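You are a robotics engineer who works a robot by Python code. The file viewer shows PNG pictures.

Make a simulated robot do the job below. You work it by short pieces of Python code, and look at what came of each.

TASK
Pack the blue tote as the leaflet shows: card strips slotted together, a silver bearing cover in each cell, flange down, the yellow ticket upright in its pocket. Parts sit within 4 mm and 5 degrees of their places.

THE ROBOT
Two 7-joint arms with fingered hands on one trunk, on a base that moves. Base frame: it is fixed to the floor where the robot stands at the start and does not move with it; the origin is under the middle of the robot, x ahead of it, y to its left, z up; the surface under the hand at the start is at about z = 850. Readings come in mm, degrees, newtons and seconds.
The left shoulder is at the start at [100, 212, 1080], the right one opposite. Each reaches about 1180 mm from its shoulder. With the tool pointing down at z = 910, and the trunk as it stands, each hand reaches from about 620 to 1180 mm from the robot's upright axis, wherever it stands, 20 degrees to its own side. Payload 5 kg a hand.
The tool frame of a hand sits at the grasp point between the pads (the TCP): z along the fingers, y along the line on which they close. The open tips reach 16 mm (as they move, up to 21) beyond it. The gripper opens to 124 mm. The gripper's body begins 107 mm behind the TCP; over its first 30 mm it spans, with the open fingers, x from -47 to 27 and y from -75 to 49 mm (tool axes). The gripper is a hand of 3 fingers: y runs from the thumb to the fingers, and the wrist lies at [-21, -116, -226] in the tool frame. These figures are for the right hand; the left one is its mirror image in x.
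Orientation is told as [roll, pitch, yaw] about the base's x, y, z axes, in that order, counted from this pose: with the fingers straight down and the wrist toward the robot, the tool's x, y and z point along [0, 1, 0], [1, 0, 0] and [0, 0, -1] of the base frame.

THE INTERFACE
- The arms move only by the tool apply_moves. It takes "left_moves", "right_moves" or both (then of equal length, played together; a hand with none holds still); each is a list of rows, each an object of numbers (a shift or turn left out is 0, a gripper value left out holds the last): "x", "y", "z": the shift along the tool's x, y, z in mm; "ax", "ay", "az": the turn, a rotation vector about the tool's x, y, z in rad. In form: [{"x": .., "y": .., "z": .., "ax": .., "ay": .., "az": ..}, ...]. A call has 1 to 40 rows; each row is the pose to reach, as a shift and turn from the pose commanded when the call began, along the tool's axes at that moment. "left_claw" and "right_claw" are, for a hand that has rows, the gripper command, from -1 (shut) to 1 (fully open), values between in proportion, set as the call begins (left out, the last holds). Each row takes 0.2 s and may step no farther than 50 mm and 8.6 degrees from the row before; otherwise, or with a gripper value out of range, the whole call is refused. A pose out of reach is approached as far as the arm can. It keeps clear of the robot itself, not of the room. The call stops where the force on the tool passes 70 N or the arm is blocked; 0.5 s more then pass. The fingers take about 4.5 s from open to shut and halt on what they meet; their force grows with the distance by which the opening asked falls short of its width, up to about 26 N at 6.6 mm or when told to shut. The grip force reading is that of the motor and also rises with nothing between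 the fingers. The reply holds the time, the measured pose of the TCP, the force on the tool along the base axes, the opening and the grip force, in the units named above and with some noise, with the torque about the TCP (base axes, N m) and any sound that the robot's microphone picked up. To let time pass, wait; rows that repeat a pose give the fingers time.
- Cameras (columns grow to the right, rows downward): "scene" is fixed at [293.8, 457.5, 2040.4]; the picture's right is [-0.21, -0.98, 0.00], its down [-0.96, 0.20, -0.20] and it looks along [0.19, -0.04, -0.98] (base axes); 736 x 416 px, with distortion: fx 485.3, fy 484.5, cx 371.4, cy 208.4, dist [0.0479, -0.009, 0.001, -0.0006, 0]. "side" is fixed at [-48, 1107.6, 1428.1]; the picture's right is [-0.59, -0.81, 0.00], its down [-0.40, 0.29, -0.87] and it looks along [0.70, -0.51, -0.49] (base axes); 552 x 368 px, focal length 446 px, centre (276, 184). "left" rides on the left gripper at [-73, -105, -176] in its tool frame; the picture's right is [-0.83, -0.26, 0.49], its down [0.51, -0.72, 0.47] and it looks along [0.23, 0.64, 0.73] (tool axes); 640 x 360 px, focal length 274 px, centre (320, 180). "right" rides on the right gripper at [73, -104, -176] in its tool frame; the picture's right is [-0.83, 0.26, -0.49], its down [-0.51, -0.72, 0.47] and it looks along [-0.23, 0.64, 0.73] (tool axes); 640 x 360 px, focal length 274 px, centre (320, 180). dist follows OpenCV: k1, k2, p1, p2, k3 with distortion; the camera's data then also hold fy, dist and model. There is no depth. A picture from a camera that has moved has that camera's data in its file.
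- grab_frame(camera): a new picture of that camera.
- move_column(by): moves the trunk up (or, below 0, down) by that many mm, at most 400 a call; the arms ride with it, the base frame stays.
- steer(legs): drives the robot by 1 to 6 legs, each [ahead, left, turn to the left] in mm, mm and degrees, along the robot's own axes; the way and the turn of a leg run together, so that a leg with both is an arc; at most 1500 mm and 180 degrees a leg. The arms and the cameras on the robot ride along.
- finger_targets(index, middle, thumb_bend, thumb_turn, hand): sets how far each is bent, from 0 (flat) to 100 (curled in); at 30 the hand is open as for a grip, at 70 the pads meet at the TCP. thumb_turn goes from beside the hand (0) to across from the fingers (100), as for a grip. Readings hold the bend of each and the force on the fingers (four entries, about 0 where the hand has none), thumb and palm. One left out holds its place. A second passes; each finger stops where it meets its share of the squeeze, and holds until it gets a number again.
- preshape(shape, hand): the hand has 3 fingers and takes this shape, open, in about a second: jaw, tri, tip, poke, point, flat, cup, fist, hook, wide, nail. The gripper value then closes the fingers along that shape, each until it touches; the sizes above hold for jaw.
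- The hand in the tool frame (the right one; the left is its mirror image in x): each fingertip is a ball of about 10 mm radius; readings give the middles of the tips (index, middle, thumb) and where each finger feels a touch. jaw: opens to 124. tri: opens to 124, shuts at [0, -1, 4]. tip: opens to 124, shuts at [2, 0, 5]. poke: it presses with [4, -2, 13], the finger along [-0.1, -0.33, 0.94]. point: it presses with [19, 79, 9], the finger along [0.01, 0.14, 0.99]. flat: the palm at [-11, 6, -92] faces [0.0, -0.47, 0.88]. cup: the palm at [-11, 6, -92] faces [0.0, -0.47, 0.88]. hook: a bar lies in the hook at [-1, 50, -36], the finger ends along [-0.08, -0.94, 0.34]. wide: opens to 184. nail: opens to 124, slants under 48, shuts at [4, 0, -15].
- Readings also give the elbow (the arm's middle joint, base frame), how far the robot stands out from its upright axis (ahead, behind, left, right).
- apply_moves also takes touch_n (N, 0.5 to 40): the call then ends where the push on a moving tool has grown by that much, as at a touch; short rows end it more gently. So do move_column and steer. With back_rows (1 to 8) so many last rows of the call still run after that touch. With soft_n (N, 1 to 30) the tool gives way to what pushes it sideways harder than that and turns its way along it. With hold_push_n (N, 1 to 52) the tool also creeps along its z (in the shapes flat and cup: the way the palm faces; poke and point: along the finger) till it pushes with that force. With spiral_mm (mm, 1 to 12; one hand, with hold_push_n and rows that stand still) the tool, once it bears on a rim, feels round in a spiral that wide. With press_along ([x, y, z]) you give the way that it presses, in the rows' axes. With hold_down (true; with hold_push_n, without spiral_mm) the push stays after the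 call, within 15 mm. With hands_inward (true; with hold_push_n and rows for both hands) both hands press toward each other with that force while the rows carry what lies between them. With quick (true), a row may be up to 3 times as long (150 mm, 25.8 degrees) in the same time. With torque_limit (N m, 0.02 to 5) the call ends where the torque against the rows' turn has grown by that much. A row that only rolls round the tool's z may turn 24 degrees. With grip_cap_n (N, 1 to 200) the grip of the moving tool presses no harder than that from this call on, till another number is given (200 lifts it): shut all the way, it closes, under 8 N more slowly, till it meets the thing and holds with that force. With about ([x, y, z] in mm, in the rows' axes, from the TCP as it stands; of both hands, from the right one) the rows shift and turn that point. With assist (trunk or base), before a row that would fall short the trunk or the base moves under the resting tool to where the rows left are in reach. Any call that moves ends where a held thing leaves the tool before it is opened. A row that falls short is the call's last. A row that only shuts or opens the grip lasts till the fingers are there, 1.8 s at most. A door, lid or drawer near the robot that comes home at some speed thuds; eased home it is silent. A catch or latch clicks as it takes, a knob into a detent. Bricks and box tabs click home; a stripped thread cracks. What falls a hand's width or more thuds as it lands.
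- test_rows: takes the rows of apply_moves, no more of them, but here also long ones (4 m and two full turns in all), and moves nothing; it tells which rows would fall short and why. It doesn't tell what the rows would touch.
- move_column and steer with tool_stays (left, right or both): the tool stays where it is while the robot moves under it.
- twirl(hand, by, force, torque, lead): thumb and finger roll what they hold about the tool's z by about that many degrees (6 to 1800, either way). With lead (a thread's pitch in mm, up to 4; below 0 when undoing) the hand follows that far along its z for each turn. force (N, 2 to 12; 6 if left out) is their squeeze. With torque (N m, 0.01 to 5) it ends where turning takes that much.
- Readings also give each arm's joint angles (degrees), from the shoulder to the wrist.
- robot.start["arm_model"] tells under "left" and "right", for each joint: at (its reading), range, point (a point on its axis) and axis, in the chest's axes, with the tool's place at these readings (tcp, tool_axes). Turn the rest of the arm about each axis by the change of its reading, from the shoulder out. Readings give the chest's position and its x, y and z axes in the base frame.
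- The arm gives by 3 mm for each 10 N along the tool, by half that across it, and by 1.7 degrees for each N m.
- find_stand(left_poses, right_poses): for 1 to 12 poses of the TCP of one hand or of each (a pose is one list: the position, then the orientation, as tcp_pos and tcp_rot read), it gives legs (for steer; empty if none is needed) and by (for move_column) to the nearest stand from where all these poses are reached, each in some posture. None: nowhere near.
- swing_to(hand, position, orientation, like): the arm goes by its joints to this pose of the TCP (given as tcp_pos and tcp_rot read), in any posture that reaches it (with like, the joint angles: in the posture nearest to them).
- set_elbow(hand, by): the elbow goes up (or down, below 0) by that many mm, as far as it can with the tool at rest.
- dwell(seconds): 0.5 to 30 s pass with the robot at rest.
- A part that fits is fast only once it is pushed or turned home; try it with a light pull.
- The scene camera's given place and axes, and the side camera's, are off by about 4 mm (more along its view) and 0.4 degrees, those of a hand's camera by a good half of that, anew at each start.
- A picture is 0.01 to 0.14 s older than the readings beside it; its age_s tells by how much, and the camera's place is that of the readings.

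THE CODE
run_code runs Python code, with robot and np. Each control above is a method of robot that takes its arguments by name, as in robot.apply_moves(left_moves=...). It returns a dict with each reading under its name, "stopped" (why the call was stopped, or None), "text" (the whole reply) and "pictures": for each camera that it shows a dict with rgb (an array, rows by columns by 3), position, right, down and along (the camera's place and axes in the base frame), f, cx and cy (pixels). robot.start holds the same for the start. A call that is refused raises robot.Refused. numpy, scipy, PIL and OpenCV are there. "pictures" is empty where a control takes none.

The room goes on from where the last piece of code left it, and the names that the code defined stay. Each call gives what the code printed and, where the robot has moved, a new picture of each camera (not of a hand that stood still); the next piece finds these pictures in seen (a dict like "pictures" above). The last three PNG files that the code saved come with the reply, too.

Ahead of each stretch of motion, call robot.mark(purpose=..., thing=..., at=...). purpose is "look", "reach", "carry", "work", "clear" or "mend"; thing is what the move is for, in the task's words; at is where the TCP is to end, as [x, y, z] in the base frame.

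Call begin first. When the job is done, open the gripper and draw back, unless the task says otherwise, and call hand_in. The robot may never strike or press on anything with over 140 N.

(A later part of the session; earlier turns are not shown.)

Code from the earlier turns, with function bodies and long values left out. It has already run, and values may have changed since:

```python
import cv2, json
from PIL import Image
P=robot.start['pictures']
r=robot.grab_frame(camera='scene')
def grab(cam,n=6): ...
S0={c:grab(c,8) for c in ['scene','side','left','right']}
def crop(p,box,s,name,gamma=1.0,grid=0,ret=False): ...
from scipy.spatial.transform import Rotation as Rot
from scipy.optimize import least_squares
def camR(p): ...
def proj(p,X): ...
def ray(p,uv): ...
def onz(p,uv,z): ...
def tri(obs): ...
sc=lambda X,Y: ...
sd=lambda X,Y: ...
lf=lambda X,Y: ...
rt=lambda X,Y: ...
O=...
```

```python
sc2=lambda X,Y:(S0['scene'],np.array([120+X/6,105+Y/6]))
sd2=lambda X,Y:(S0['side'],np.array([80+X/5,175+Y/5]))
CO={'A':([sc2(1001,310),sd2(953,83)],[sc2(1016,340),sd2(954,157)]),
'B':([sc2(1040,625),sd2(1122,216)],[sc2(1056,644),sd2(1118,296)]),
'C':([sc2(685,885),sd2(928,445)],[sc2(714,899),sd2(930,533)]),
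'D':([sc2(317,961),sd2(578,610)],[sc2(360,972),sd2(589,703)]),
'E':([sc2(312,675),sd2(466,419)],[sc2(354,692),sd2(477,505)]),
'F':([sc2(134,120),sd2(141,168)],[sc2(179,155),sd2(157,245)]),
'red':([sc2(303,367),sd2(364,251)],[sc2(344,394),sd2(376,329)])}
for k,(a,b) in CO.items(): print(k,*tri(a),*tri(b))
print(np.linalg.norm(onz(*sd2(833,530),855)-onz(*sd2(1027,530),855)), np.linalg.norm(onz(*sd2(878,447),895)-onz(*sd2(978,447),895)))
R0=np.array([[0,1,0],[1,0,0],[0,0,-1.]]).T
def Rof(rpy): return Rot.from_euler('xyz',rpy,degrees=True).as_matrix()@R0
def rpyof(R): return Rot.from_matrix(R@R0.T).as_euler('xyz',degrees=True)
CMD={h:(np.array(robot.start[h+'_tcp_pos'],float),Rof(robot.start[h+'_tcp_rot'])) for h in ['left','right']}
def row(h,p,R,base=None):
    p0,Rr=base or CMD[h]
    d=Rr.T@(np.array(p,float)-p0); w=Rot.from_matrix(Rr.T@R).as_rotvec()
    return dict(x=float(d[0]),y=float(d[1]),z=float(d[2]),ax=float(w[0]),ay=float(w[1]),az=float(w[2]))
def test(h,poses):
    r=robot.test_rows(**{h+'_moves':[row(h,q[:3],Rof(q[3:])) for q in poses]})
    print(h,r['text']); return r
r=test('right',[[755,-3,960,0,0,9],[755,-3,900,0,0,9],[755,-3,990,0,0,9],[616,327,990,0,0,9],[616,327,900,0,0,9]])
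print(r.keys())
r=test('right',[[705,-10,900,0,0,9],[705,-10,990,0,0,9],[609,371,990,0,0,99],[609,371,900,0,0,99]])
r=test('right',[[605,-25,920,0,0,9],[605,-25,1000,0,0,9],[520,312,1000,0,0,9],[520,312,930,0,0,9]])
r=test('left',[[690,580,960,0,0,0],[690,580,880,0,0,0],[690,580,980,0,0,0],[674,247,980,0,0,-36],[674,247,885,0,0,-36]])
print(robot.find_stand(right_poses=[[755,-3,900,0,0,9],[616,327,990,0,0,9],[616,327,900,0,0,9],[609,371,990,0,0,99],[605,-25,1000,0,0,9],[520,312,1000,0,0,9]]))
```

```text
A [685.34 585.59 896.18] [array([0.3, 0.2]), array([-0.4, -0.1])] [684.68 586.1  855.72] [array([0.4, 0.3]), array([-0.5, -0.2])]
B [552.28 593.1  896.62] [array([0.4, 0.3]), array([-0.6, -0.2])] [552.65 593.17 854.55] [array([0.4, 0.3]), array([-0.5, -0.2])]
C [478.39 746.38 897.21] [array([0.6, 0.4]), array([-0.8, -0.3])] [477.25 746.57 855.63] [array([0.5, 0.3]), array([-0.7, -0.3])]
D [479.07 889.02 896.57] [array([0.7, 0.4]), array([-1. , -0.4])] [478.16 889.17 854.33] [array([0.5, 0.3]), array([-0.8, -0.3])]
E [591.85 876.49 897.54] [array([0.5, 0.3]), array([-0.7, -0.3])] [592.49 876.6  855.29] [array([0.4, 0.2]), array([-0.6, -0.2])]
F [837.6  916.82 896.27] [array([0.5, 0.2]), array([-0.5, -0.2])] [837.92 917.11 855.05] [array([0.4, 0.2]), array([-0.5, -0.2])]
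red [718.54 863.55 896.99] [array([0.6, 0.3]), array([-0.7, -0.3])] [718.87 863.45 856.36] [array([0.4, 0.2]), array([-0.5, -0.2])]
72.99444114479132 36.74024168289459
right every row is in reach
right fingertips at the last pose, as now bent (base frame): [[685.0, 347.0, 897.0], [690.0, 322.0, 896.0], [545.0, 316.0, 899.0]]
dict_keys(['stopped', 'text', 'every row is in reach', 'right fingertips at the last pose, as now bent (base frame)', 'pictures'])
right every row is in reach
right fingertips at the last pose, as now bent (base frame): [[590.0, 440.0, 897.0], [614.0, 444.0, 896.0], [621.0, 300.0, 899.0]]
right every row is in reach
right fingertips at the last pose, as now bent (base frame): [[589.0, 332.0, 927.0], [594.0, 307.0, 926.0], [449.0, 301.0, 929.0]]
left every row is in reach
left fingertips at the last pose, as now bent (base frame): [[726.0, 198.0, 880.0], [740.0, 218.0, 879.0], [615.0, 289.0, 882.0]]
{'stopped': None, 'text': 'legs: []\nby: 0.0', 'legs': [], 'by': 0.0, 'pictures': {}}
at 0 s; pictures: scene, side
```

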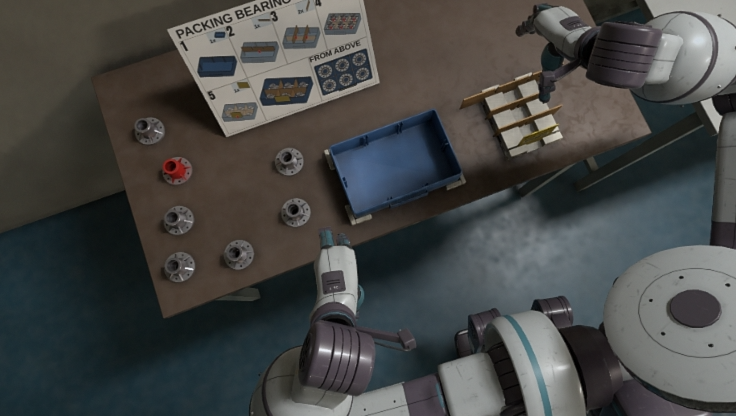

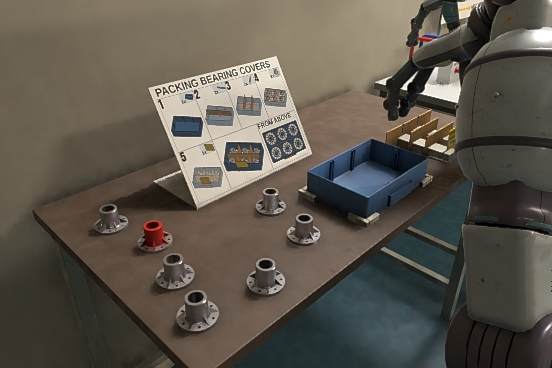

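```python
from scipy.spatial.transform import Slerp
ST=dict(robot.start)
LOG=[]
def upd(r):
    for k,v in r.items():
        if k not in('pictures','text'): ST[k]=v
    LOG.append({k:v for k,v in r.items() if k!='pictures'})
    return r
def cur(h): return np.array(ST[h+'_tcp_pos'],float),Rof(ST[h+'_tcp_rot'])
def claw(w): return float(np.clip(w/62-1,-1,1))
def path(h,wps,vmax=32,wmax=6.5,blend=25,nmin=2,base=None):
    "smooth path through waypoints [x,y,z,r,p,y], corners rounded"
    p0,Rr=base or cur(h)
    Ps=[p0]+[np.array(w[:3],float) for w in wps]; Rs=[Rr]+[Rof(w[3:]) for w in wps]
    k=vmax/np.radians(wmax)
    V=[np.r_[p,k*Rot.from_matrix(R@Rr.T).as_rotvec()] for p,R in zip(Ps,Rs)]
    pts=[V[0]]
    for i in range(1,len(V)-1):
        a,b,c=V[i-1],V[i],V[i+1]; la=np.linalg.norm(b-a); lc=np.linalg.norm(c-b)
        bl=blend[i-1] if hasattr(blend,'__len__') else blend
        s=b+(a-b)/la*min(bl,la*.49); e=b+(c-b)/lc*min(bl,lc*.49)
        for t in np.linspace(0,1,12): pts.append((1-t)**2*s+2*t*(1-t)*b+t*t*e)
    pts.append(V[-1]); pts=np.array(pts)
    d=np.diff(pts,axis=0); ds=np.maximum(np.linalg.norm(d[:,:3],axis=1),np.linalg.norm(d[:,3:],axis=1))
    s=np.r_[0,np.cumsum(ds)]; L=s[-1]
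    n=nmin
    while True:
        i=np.arange(n); v=np.minimum(1,np.minimum((i+1)/3,(n-i)/3.5)); v=v/v.sum()*L
        if v.max()<=vmax or n>=40: break
        n+=1
    out=[]
    for si in np.cumsum(v):
        q=np.array([np.interp(si,s,pts[:,j]) for j in range(6)])
        out.append(row(h,q[:3],Rot.from_rotvec(q[3:]/k).as_matrix()@Rr,(p0,Rr)))
    return out
def show(r,h):
    print('t',r.get('time'),'stopped:',r['stopped'])
    for k in ['tcp_pos','tcp_rot','wrist_force','ft_torque','grip_width','gripper_force','finger forces','fingertips','joint angles']:
        print('  ',k,r.get(h+'_'+k))
    for k in r:
        if k not in robot.start: print('  *',k,r[k])
def go(h,wps,w=None,vmax=32,wmax=6.5,blend=25,nmin=2,check=True,quiet=False,base=None,**kw):
    rows=path(h,wps,vmax,wmax,blend,nmin,base)
    if check:
        t=robot.test_rows(**{h+'_moves':rows})
        if 'every row is in reach' not in t['text']:
            print(t['text']); raise RuntimeError('not in reach')
    a={h+'_moves':rows}; a.update(kw)
    if w is not None: a[h+'_claw']=claw(w)
    r=upd(robot.apply_moves(**a))
    if not quiet: show(r,h)
    return r
def snap(cams,n=6):
    S={c:grab(c,n) for c in cams}; S['st']=dict(ST); return S
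robot.mark(purpose='reach',thing='long card strip',at=[755,-3,898])
r=go('right',[[755,-3,955,0,0,9.3]],w=30,nmin=15)
print(r['text'])
S1=snap(['right','scene','side','left'])
crop(S1['right'],(0,0,640,360),2,'a.png',0.7,20)
```

```text
t 3.5 stopped: None
   tcp_pos [754.8, -4.0, 956.5]
   tcp_rot [0.0, 0.0, 9.3]
   wrist_force [-0.2, -0.5, 0.1]
   ft_torque [-0.01, 0.01, 0.02]
   grip_width 28.8
   gripper_force 0.0
   finger forces [0.1, 0.0, 0.0, 0.0, 0.0, 0.0]
   fingertips [[8.0, 24.2, 5.2], [-15.1, 24.8, 5.1], [-0.3, -26.1, 4.0]]
   joint angles [123.6, 34.2, -73.8, 111.4, 59.2, -88.9, 63.9]
  * right joints allow a turn about the tool's z of [140.0, -220.0]
time: 3.5
left_tcp_pos: [348.2, 489.9, 1156.3]
left_tcp_rot: [0.1, 0.0, 0.0]
left_wrist_force: [0.2, 0.4, -0.3]
left_ft_torque: [0.0, 0.01, -0.01]
left_grip_width: 123.7
left_gripper_force: 0.0
left_shape: jaw
left_bend: [30.0, 30.0, 30.0, 97.0]
left_finger forces: [0.0, 0.1, 0.0, 0.0, 0.1, 0.0]
left_fingertips: [[-9.0, 71.1, 3.8], [16.0, 71.0, 5.1], [-0.1, -71.6, 2.7]]
left_joint angles: [10.5, 76.1, 91.9, 131.6, 104.7, -115.1, 30.8]
left_elbow: [66.0, 685.0, 1008.4]
right_tcp_pos: [754.8, -4.0, 956.5]
right_tcp_rot: [0.0, 0.0, 9.3]
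right_wrist_force: [-0.2, -0.5, 0.1]
right_ft_torque: [-0.01, 0.01, 0.02]
right_grip_width: 28.8
right_gripper_force: 0.0
right_shape: jaw
right_bend: [60.0, 61.0, 61.0, 100.0]
right_finger forces: [0.1, 0.0, 0.0, 0.0, 0.0, 0.0]
right_fingertips: [[8.0, 24.2, 5.2], [-15.1, 24.8, 5.1], [-0.3, -26.1, 4.0]]
right_joint angles: [123.6, 34.2, -73.8, 111.4, 59.2, -88.9, 63.9]
right_elbow: [513.0, -453.5, 1070.4]
right joints allow a turn about the tool's z of: [140.0, -220.0]
trunk travel left (down, up): [-269.0, 295.0]
robot x, y, heading: [-5.3, -0.6, -0.1]
stands out: [831.0, 298.0, 763.0, 536.0]
chest position: [83.9, 0.1, 1092.3]
chest axes: [[0.8045, 0.0001, -0.5939], [0.0, 1.0, 0.0001], [0.5939, -0.0001, 0.8045]]
at 4 s; pictures: scene, right, side, a.png
```

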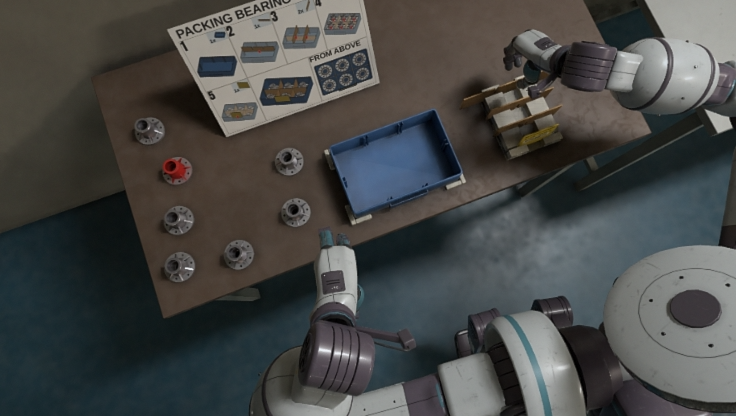

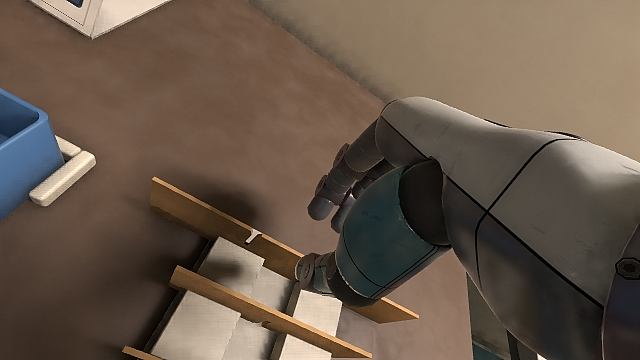

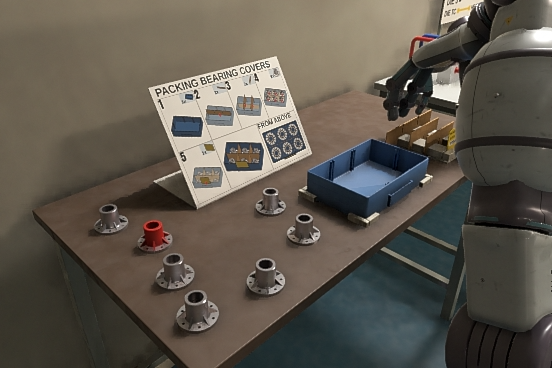

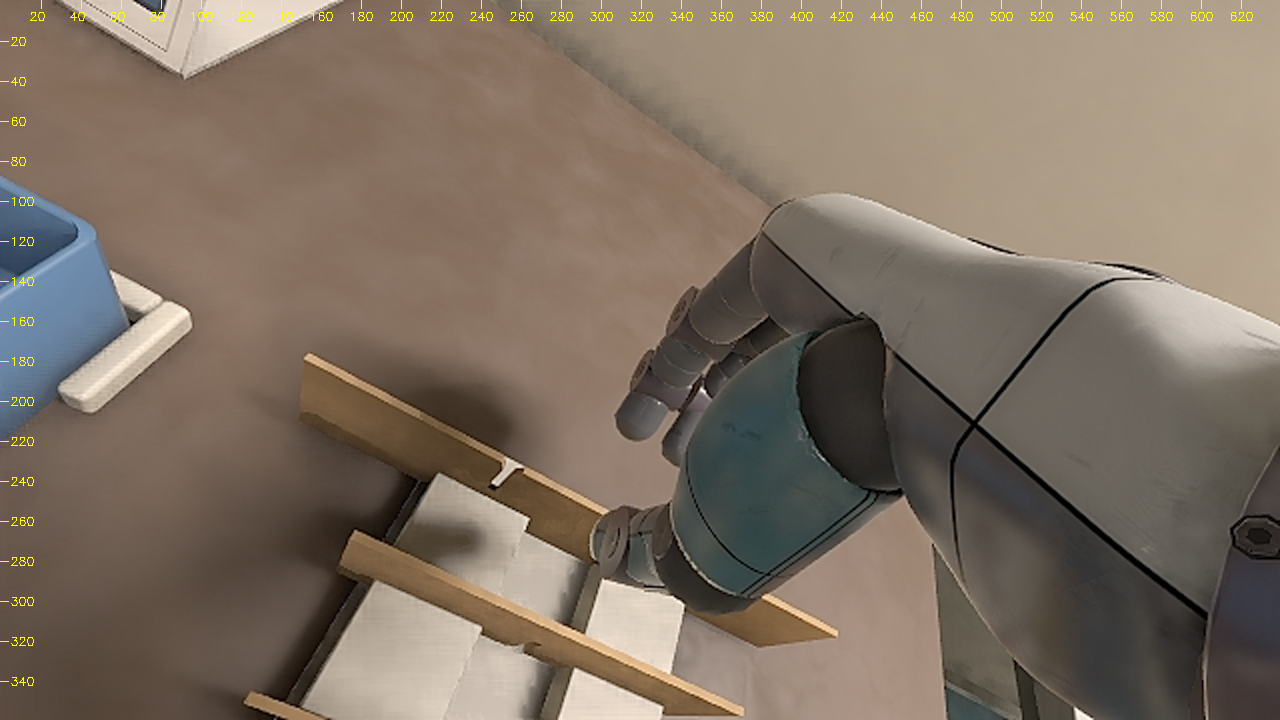

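```python
def patches(items,name,half=12,s=14,gamma=0.7,cols=4):
    "items: (picture,(u,v)[,overlay polylines in px]); edge-based pixel coordinates, ticks each 2 px"
    tiles=[]
    for it in items:
        p,uv=it[0],it[1]
        x0=int(round(uv[0]))-half;y0=int(round(uv[1]))-half
        im=np.pad(p['f32'],((60,60),(60,60),(0,0)))
        c=cv2.resize(im[y0+60:y0+60+2*half,x0+60:x0+60+2*half],None,fx=s,fy=s,interpolation=cv2.INTER_CUBIC)
        c=(np.clip(c/255,0,1)**gamma*255).astype(np.uint8)
        st=5 if half<=20 else 10
        for x in range(x0,x0+2*half):
            X=(x-x0)*s; cv2.line(c,(X,0),(X,9 if x%st==0 else 4),(255,255,0),1)
            if x%st==0: cv2.putText(c,str(x),(X-12,21),0,0.4,(255,255,0),1)
        for y in range(y0,y0+2*half):
            Y=(y-y0)*s; cv2.line(c,(0,Y),(9 if y%st==0 else 4,Y),(255,255,0),1)
            if y%st==0: cv2.putText(c,str(y),(11,Y+4),0,0.4,(255,255,0),1)
        if len(it)>2:
            for pl in it[2]:
                q=((np.array(pl)-[x0,y0])*s*16).astype(np.int32); cv2.polylines(c,[q],False,(255,0,0),1,cv2.LINE_AA,4)
        else:
            X=int((uv[0]-x0)*s);Y=int((uv[1]-y0)*s); cv2.drawMarker(c,(X,Y),(255,0,0),cv2.MARKER_CROSS,9,1)
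        tiles.append(np.pad(c,((0,4),(0,4),(0,0))))
    while len(tiles)%cols: tiles.append(tiles[0]*0)
    Image.fromarray(np.vstack([np.hstack(tiles[i:i+cols]) for i in range(0,len(tiles),cols)])).save(name)
p=S1['right']
patches([(p,(153,178)),(p,(150,206)),(p,(255,235)),(p,(418.5,316.5)),(p,(379,323)),(p,(176.5,266)),(p,(168.5,286.5)),(p,(371.5,356)),(p,(124,348)),(p,(92.5,39.5)),(p,(265,323)),(p,(219,236.7))],'a.png')
p=S0['right']
patches([(p,(201.5,236.5)),(p,(195,249.5)),(p,(257,256)),(p,(223.5,280)),(p,(210.5,318.3)),(p,(132.5,143)),(p,(236.5,258)),(p,(178,80)),(p,(68,197)),(p,(73,215)),(p,(105,280)),(p,(143,217))],'b.png')
crop(S0['right'],(10,20,150,140),9,'c.png',0.8,10)
print(S1['right']['position'],S0['right']['position'])
```

```text
[ 639.5   53.  1131.6] [ 578.6  116.5 1336.3]
at 4 s; pictures: a.png, b.png, c.png
```

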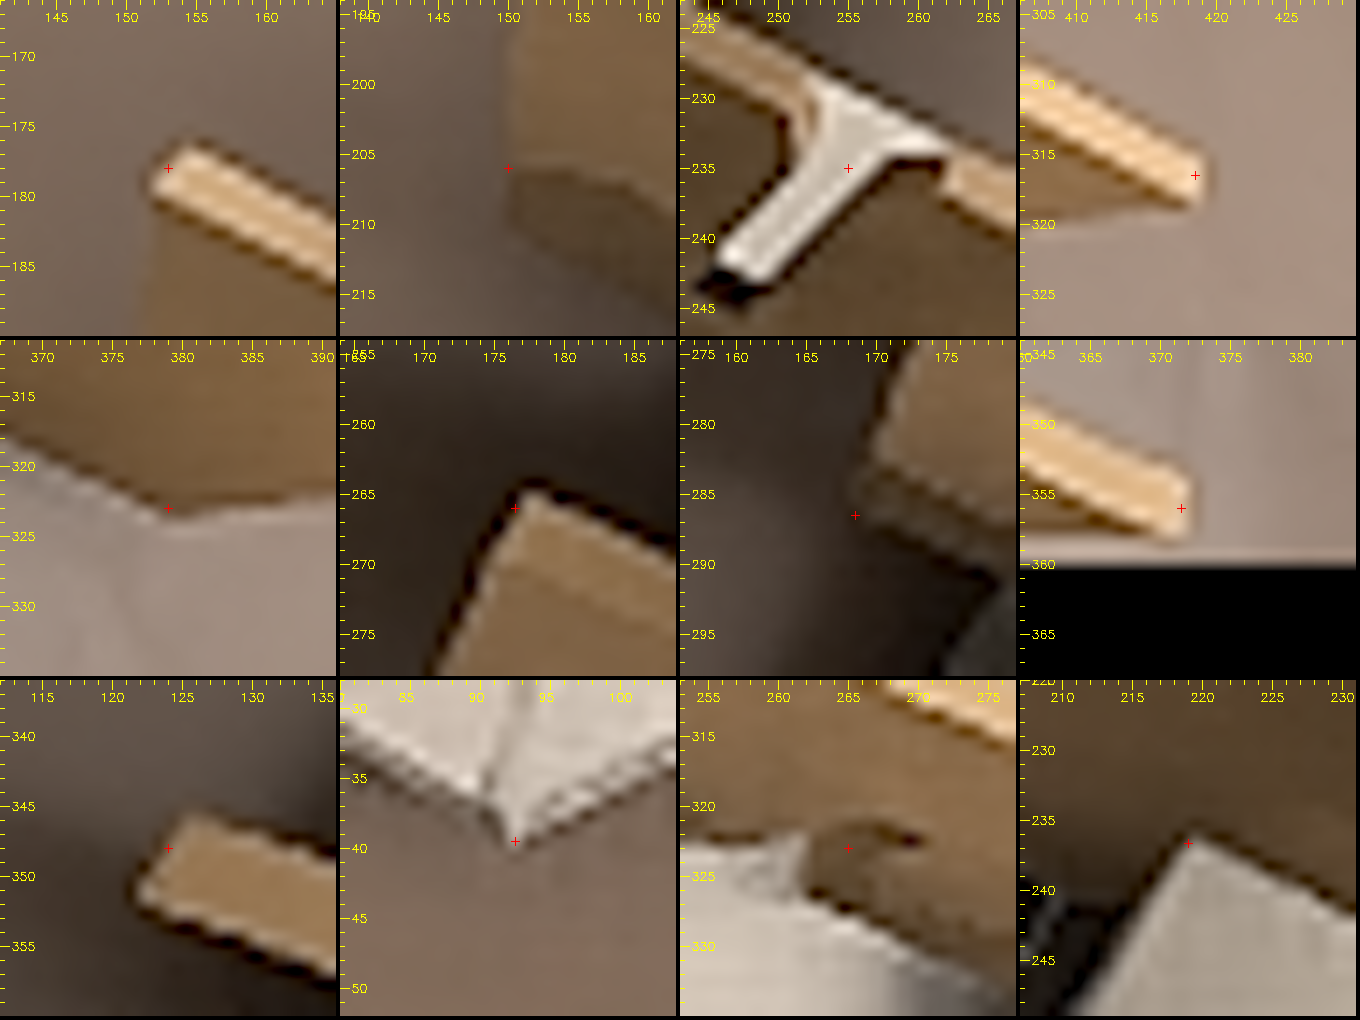

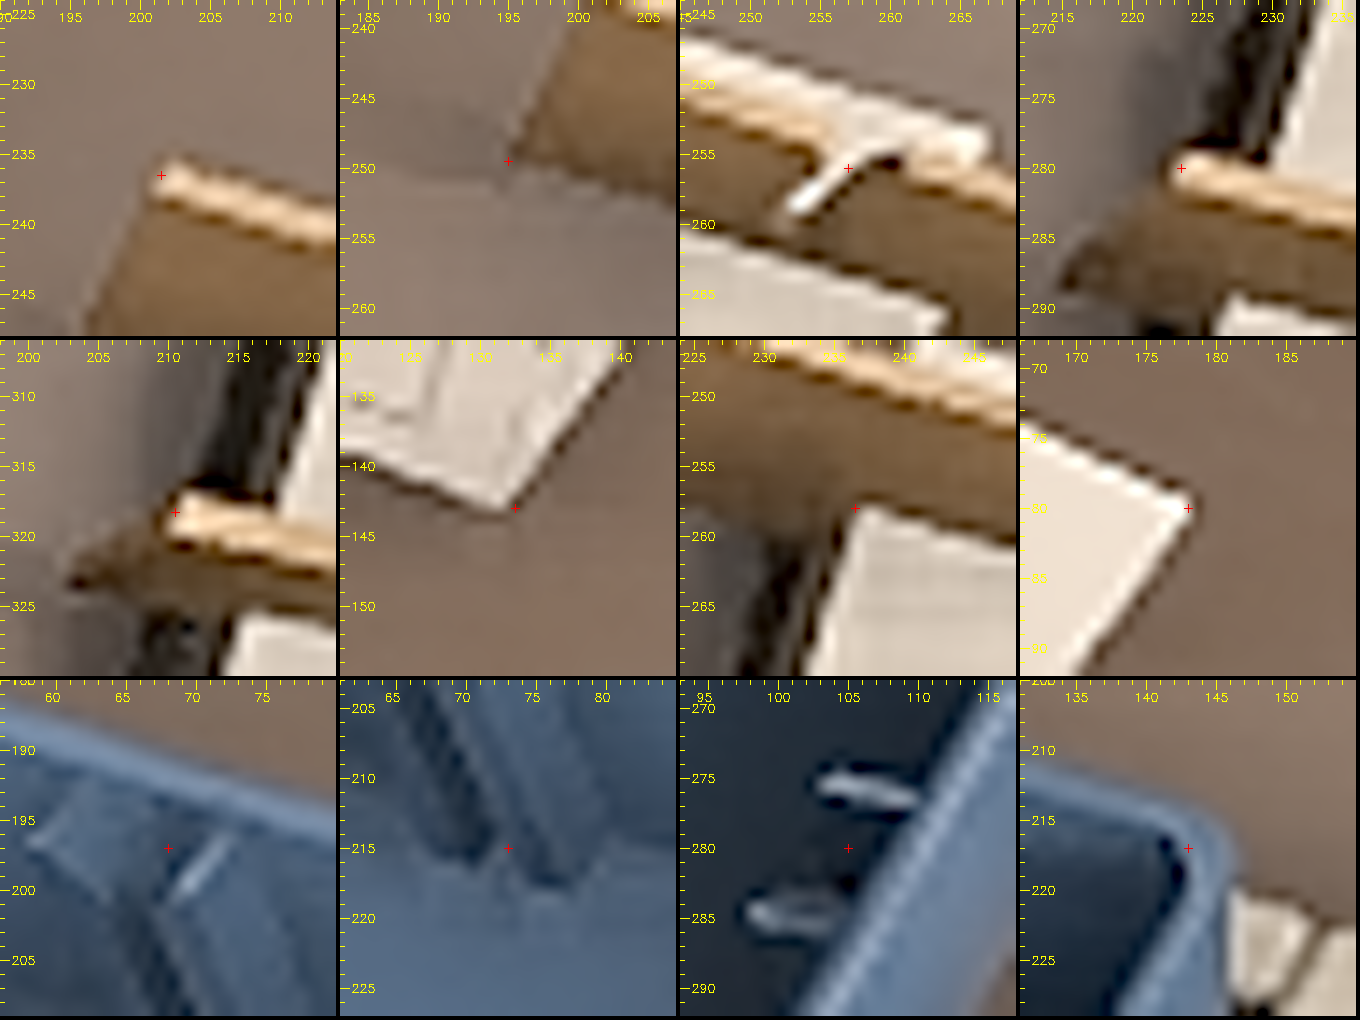

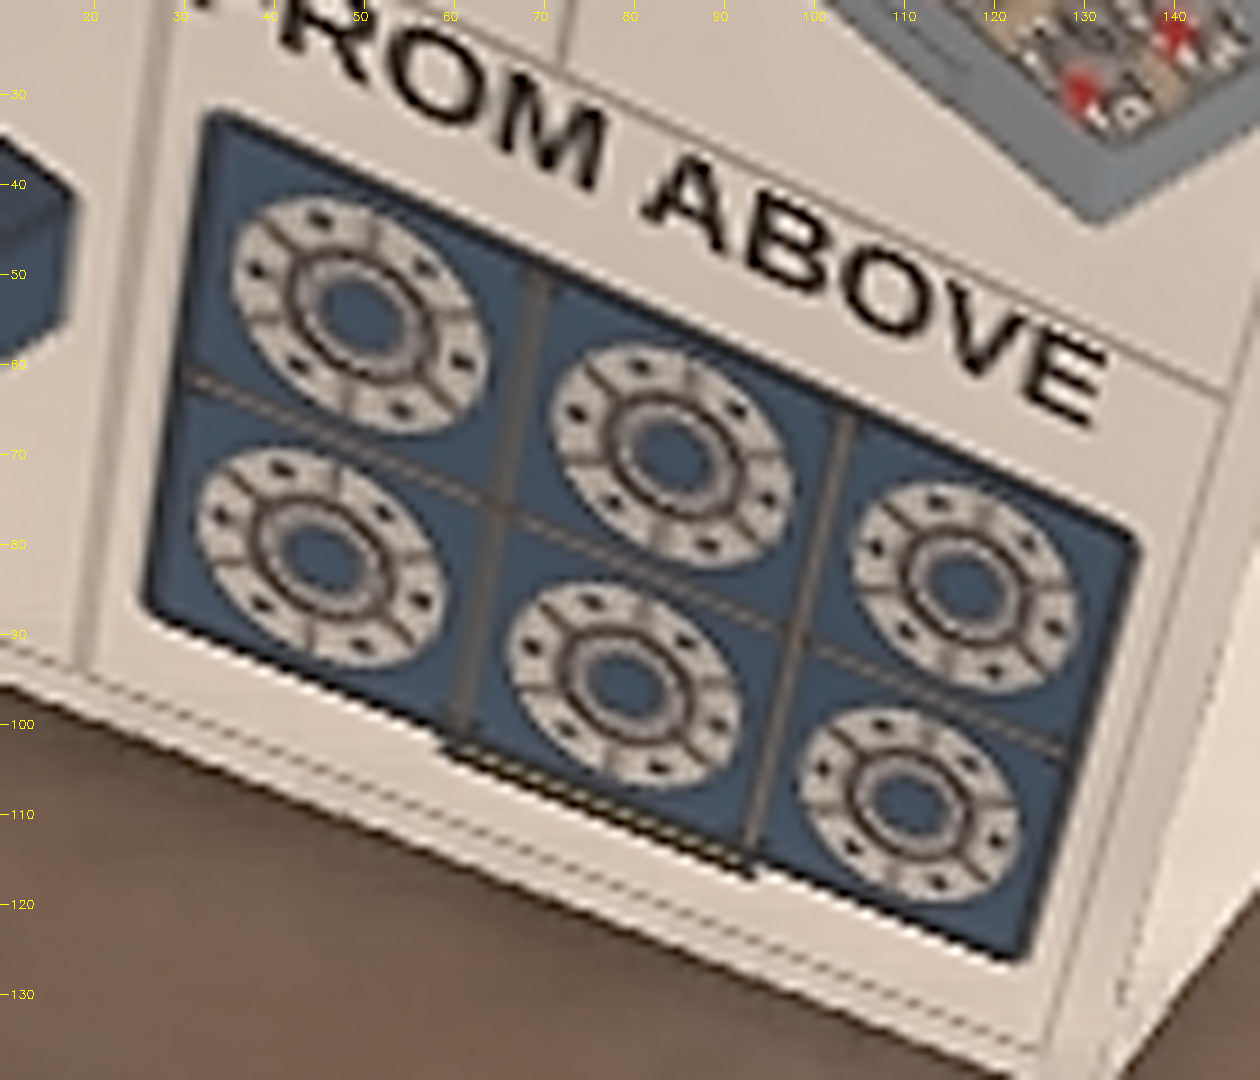

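```python
def tag(S):
    for c in ['scene','side','left','right']:
        if c in S: S[c]['name']=c
    return S
tag(S0);tag(S1)
def grab(cam,n=6):
    ps=[robot.grab_frame(camera=cam)['pictures'][cam] for i in range(n)]
    q=dict(ps[-1]); q['f32']=np.mean([p['rgb'].astype(np.float32) for p in ps],0); q['name']=cam
    for k in ['position','right','down','along']: q[k]=np.mean([p[k] for p in ps],0)
    return q
CAL={c:np.zeros(6) for c in ['scene','side','left','right']}
def cal(p,x=None):
    x=CAL[p['name']] if x is None else x
    q=dict(p); R=camR(p); q['position']=p['position']+R.T@x[:3]
    R2=Rot.from_rotvec(np.radians(x[3:])).as_matrix()@R
    q['right'],q['down'],q['along']=R2; return q
A=lambda *a:np.array(a,float)
r0,r1=S0['right'],S1['right']
sc3=lambda X,Y:(S0['scene'],A(450+X/10,60+Y/10))
OB={k:list(v) for k,v in O.items() if k in('FL','FR','NR','NL','pock_l')}
OB['long_l']=[sc3(136,396),sd(678,262),lf(594,116),(r0,A(201.3,236.5)),(r1,A(152.8,177.9))]
OB['long_lb']=[sc3(95,493),lf(601,208),(r0,A(195,249.5)),(r1,A(149.8,211.3))]
OB['long_s1']=[sc3(478,275),sd(790,203),(r0,A(258.8,254.6)),(r1,A(257,232.5))]
OB['long_r']=[sd(988,99),(r1,A(419,316.8))]
OB['s1_l']=[sc3(402,517),sd(850,258),lf(770,73),(r0,A(222.9,279.8)),(r1,A(175.9,267))]
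OB['s1_r']=[sd(1037,156),(r1,A(372,356.1))]
OB['s2_l']=[sc3(488,697),sd(962,292),lf(868,103),(r0,A(210.2,318.1)),(r1,A(123.4,348.4))]
OB['s2_r']=[sc3(1125,450),sd(1145,183)]
OB['leaf_r']=[sc(349,164),sd(157,410),lf(213,315),(r0,A(132,143.4)),(r1,A(92.5,39.8))]
OB['blk']=[sc3(346,380),lf(708,97),sd(755,304),(r0,A(236.6,257.7)),(r1,A(219.3,236.1))]
OB['leaf_l']=[sc2(637,194),sd2(585,172)]
for k,(a,b) in CO.items(): OB['ct'+k]=list(a); OB['cf'+k]=list(b)
SAMEZ=[['long_l','long_s1','long_r','s1_l','s1_r','s2_l','s2_r'],['FL','FR','NR','NL'],['ct'+k for k in CO],['cf'+k for k in CO],['leaf_l','leaf_r']]
def BA():
    keys=list(OB); cams=list(CAL)
    x0=np.r_[np.concatenate([CAL[c] for c in cams]),np.concatenate([tri([(cal(p),uv) for p,uv in OB[k]])[0] for k in keys])]
    sg={'scene':[2.5,2.5,4,.25,.25,.25],'side':[2.5,2.5,4,.25,.25,.25],'left':[1.4,1.4,2,.15,.15,.15],'right':[1.4,1.4,2,.15,.15,.15]}
    def f(x):
        C={c:x[6*i:6*i+6] for i,c in enumerate(cams)}; X=dict(zip(keys,x[24:].reshape(-1,3))); res=[C[c]/sg[c] for c in cams]
        cache={}
        for k in keys:
            for p,uv in OB[k]:
                if id(p) not in cache: cache[id(p)]=[cal(p,C[p['name']]),[],[],[]]
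                c=cache[id(p)]; c[1].append(X[k]); c[2].append(uv); c[3].append(0.8 if k in('FL','FR','NR','NL') else 0.35)
        for q,Xs,uvs,s in cache.values(): res.append(((proj(q,Xs)-uvs)/np.array(s)[:,None]).ravel())
        for g in SAMEZ:
            z=np.array([X[k][2] for k in g]); res.append((z-z.mean())/0.2)
        return np.concatenate(res)
    s=least_squares(f,x0,loss='soft_l1')
    for i,c in enumerate(cams): CAL[c]=s.x[6*i:6*i+6]; print(c,CAL[c])
    print('rms',np.sqrt(np.mean(s.fun**2)))
    return dict(zip(keys,s.x[24:].reshape(-1,3)))
PT=BA()
for k,v in PT.items(): print(k,v)
for a,b in [('long_l','long_r'),('s1_l','s1_r'),('s2_l','s2_r'),('long_l','long_s1'),('FL','FR'),('NL','NR')]:
    d=PT[a]-PT[b]; print(a,b,np.linalg.norm(d),np.degrees(np.arctan2(-d[0],d[1])),(PT[a]+PT[b])/2)
pp,RR=cur('right')
tips=pp+np.array(ST['right_fingertips'])@RR.T
def ball(p,c,r):
    d=c-p['position']; d/=np.linalg.norm(d); u=np.cross(d,[0,0,1.]); u/=np.linalg.norm(u); v=np.cross(d,u)
    t=np.linspace(0,2*np.pi,40)[:,None]; return proj(p,c+r*(np.cos(t)*u+np.sin(t)*v))
it=[]
for c in ['right','side','scene']:
    q=cal(S1[c]); it.append((q,proj(q,tips[0])[0],[ball(q,t,10) for t in tips]))
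patches(it,'a.png',half=24,s=9,cols=3)
```

```text
scene [ 2.38 -1.16  0.94  0.1  -0.21  0.16]
side [ 1.63  0.21  2.14  0.04 -0.15  0.08]
left [-1.83  0.65 -2.16  0.03 -0.16  0.  ]
right [ 0.51  0.52  2.76  0.12  0.06 -0.13]
rms 0.6762316524692022
FL [679.52 472.78 917.37]
FR [723.37 201.65 917.39]
NR [551.26 173.53 917.38]
NL [502.68 447.21 917.37]
pock_l [509.99 357.72 886.18]
long_l [731.75 126.2  913.86]
long_lb [729.56 124.74 855.87]
long_s1 [746.09  37.04 913.83]
long_r [ 775.74 -142.61  913.81]
s1_l [690.12  68.77 913.81]
s1_r [ 717.88 -100.97  913.8 ]
s2_l [640.58  60.72 913.78]
s2_r [ 668.32 -107.22  913.83]
leaf_r [847.21 311.21 851.07]
blk [740.39  60.86 874.48]
leaf_l [779.6  726.97 851.02]
ctA [683.5  580.35 894.15]
cfA [683.33 580.52 852.55]
ctB [550.76 587.62 894.16]
cfB [550.86 587.69 852.52]
ctC [476.87 740.98 894.18]
cfC [475.71 741.1  852.54]
ctD [477.01 883.86 894.15]
cfD [475.81 884.04 852.51]
ctE [590.2  871.36 894.19]
cfE [590.49 871.39 852.54]
ctF [834.46 911.65 894.15]
cfF [835.02 911.86 852.54]
ctred [716.35 858.42 894.17]
cfred [717.22 858.27 852.56]
long_l long_r 272.38040604492267 9.294285779067652 [753.75  -8.2  913.84]
s1_l s1_r 171.99444649648038 9.287472417167347 [704.   -16.1  913.81]
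s2_l s2_r 170.2116276543498 9.37825097362759 [654.45 -23.25 913.8 ]
long_l long_s1 90.30252157315438 9.1374165945018 [738.92  81.62 913.84]
FL FR 274.652341655473 9.187547672588654 [701.45 337.22 917.38]
NL NR 277.95247316906 10.065459450134462 [526.97 310.37 917.38]
at 4 s; pictures: a.png
```

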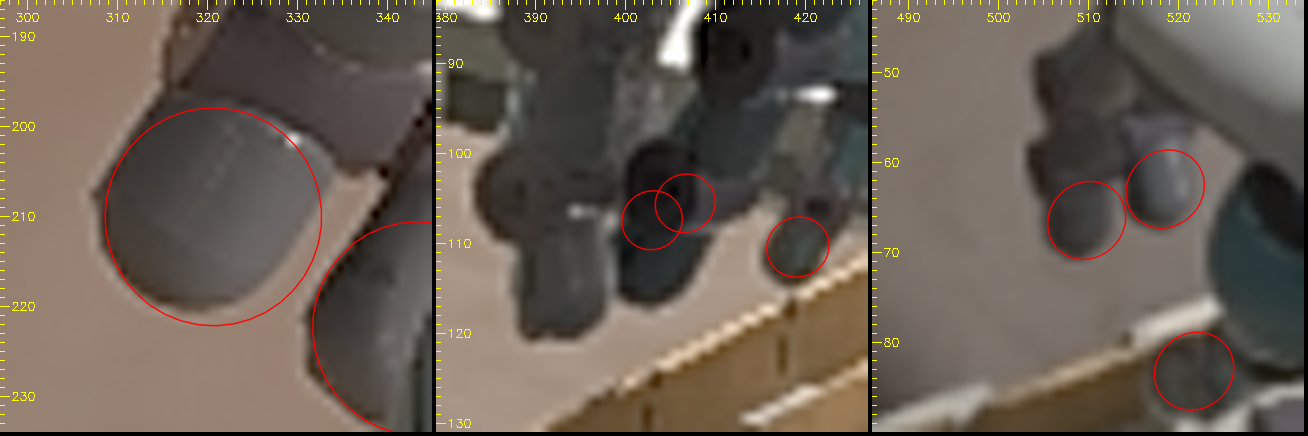

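```python
def grip(h,w,n=1,quiet=False,**kw):
    r=upd(robot.apply_moves(**{h+'_moves':[{}]*n,h+'_claw':claw(w)},**kw))
    if not quiet: show(r,h)
    return r
robot.mark(purpose='reach',thing='long card strip',at=[754,-8,899])
r=go('right',[[754.2,-8.1,899,0,0,9.3]],vmax=18)
r=grip('right',0,2)
S2=snap(['right','scene','side'])
crop(S2['right'],(80,100,480,330),3,'a.png',0.7,20)
```

```text
t 5.2 stopped: None
   tcp_pos [754.2, -6.6, 899.0]
   tcp_rot [0.1, 0.0, 9.3]
   wrist_force [-0.1, 0.2, -1.0]
   ft_torque [-0.04, 0.04, -0.02]
   grip_width 28.8
   gripper_force 0.2
   finger forces [0.0, 0.1, 0.0, 0.0, 0.0, 0.0]
   fingertips [[8.0, 24.2, 5.2], [-15.1, 24.8, 5.1], [-0.3, -26.1, 4.0]]
   joint angles [119.5, 35.5, -76.3, 112.9, 54.8, -85.7, 65.2]
  * right joints allow a turn about the tool's z of [140.0, -220.0]
t 7.2 stopped: None
   tcp_pos [754.2, -6.4, 899.0]
   tcp_rot [0.0, 0.0, 9.3]
   wrist_force [-0.3, 0.1, 0.0]
   ft_torque [-0.02, 0.03, -0.01]
   grip_width 0.0
   gripper_force 26.1
   finger forces [16.4, 8.0, 0.0, 0.1, 24.0, 0.0]
   fingertips [[8.3, 8.2, 4.5], [-14.4, 9.6, 3.6], [0.5, -8.6, 3.4]]
   joint angles [119.5, 35.5, -76.3, 112.9, 54.7, -85.7, 65.2]
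  * left_mean force [0.19, 0.0, 0.07]
  * right_mean force [0.1, 0.01, 0.31]
  * right_touch [[7.9, 2.5, 4.1], [-15.1, 1.5, 4.5], [0.0, -0.8, 4.1]]
  * right joints allow a turn about the tool's z of [140.0, -220.0]
at 7 s; pictures: scene, right, side, a.png
```

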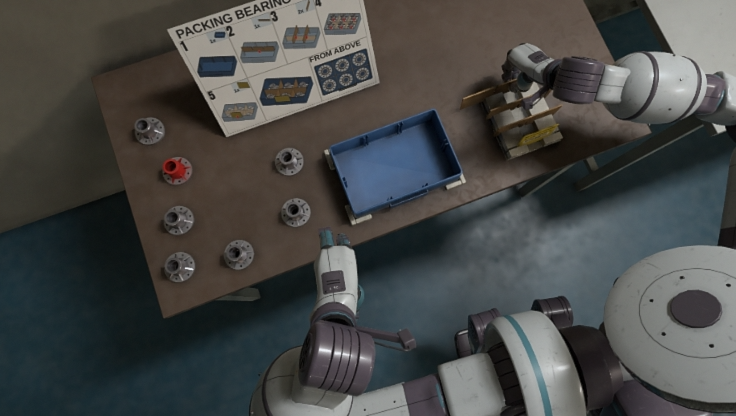

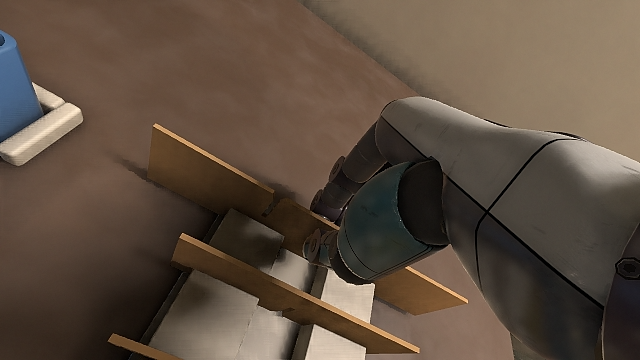

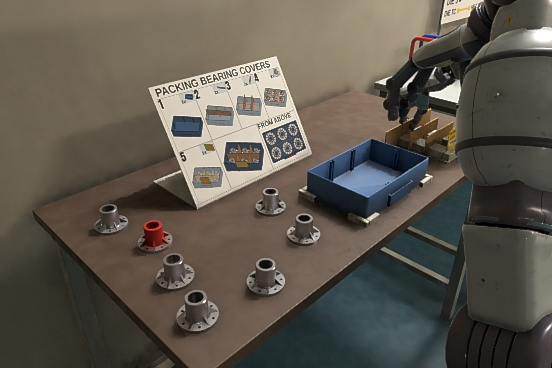

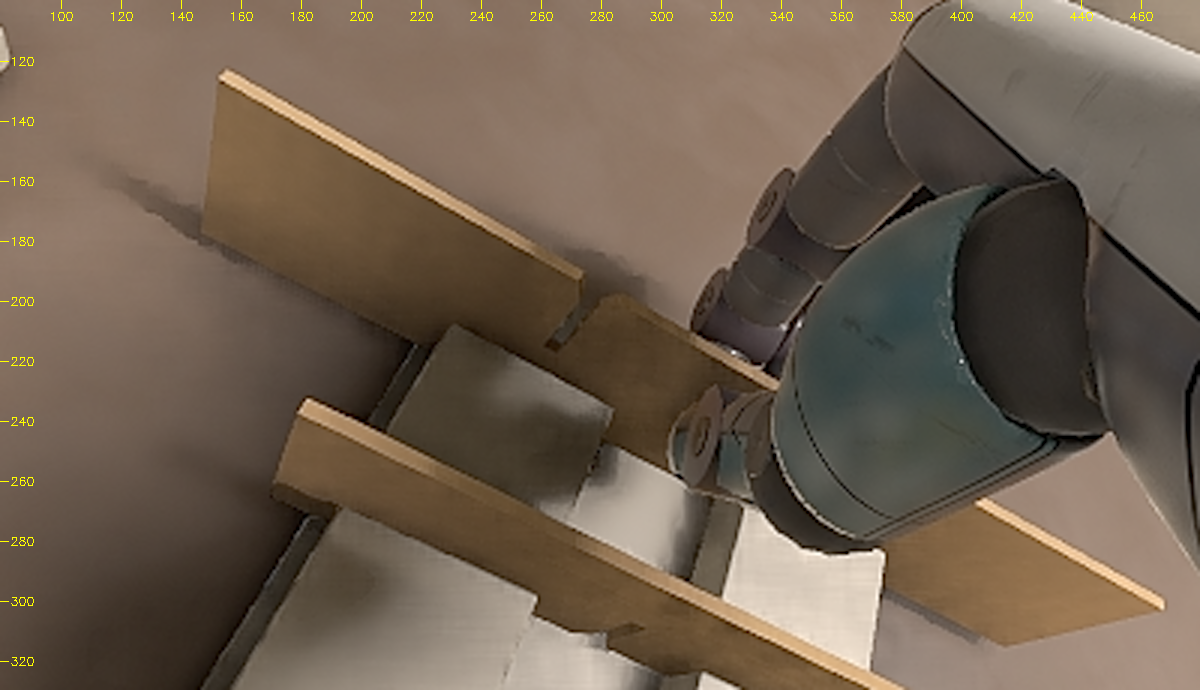

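```python
q=cal(S2['right'])
print({k:proj(q,PT[k])[0] for k in ['long_l','long_lb','long_r','s1_l','s1_r','s2_l','blk']})
patches([(q,proj(q,PT[k])[0]) for k in ['long_l','long_lb','long_s1','long_r','s1_l','s1_r','s2_l','blk']],'a.png')
robot.mark(purpose='carry',thing='long card strip',at=[614,325,897])
r=go('right',[[754.2,-6.4,990,0,0,9.3],[640,265,990,0,0,9.3],[614.2,325,978,0,0,9.3]],blend=[45,30],vmax=28)
S3=snap(['right','scene','side','left'])
crop(S3['right'],(80,100,520,360),3,'b.png',0.7,20)
crop(S3['left'],(330,0,600,230),4,'c.png',0.7,20)
```

```text
{'long_l': array([150.59, 126.43]), 'long_lb': array([147.18, 175.69]), 'long_r': array([465.16, 304.35]), 's1_l': array([179.44, 233.57]), 's1_r': array([418.5 , 349.49]), 's2_l': array([108.89, 334.66]), 'blk': array([230.38, 206.55])}
t 11.2 stopped: None
   tcp_pos [615.1, 323.5, 975.7]
   tcp_rot [-0.1, 0.0, 9.3]
   wrist_force [0.1, 0.3, 0.2]
   ft_torque [0.0, 0.01, -0.01]
   grip_width 0.0
   gripper_force 25.6
   finger forces [16.0, 8.3, 0.0, 0.0, 24.3, 0.1]
   fingertips [[8.3, 8.2, 4.5], [-16.0, 9.5, 5.2], [0.5, -8.6, 3.4]]
   joint angles [135.9, -3.0, -83.2, 99.1, 63.1, -96.1, 90.2]
  * right_touch [[8.1, 1.5, 4.2], [-14.8, 2.4, 4.0], [-0.3, -0.9, 4.4]]
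  * right joints allow a turn about the tool's z of [90.0, -200.0]
at 11 s; pictures: scene, right, side, a.png, b.png, c.png
```

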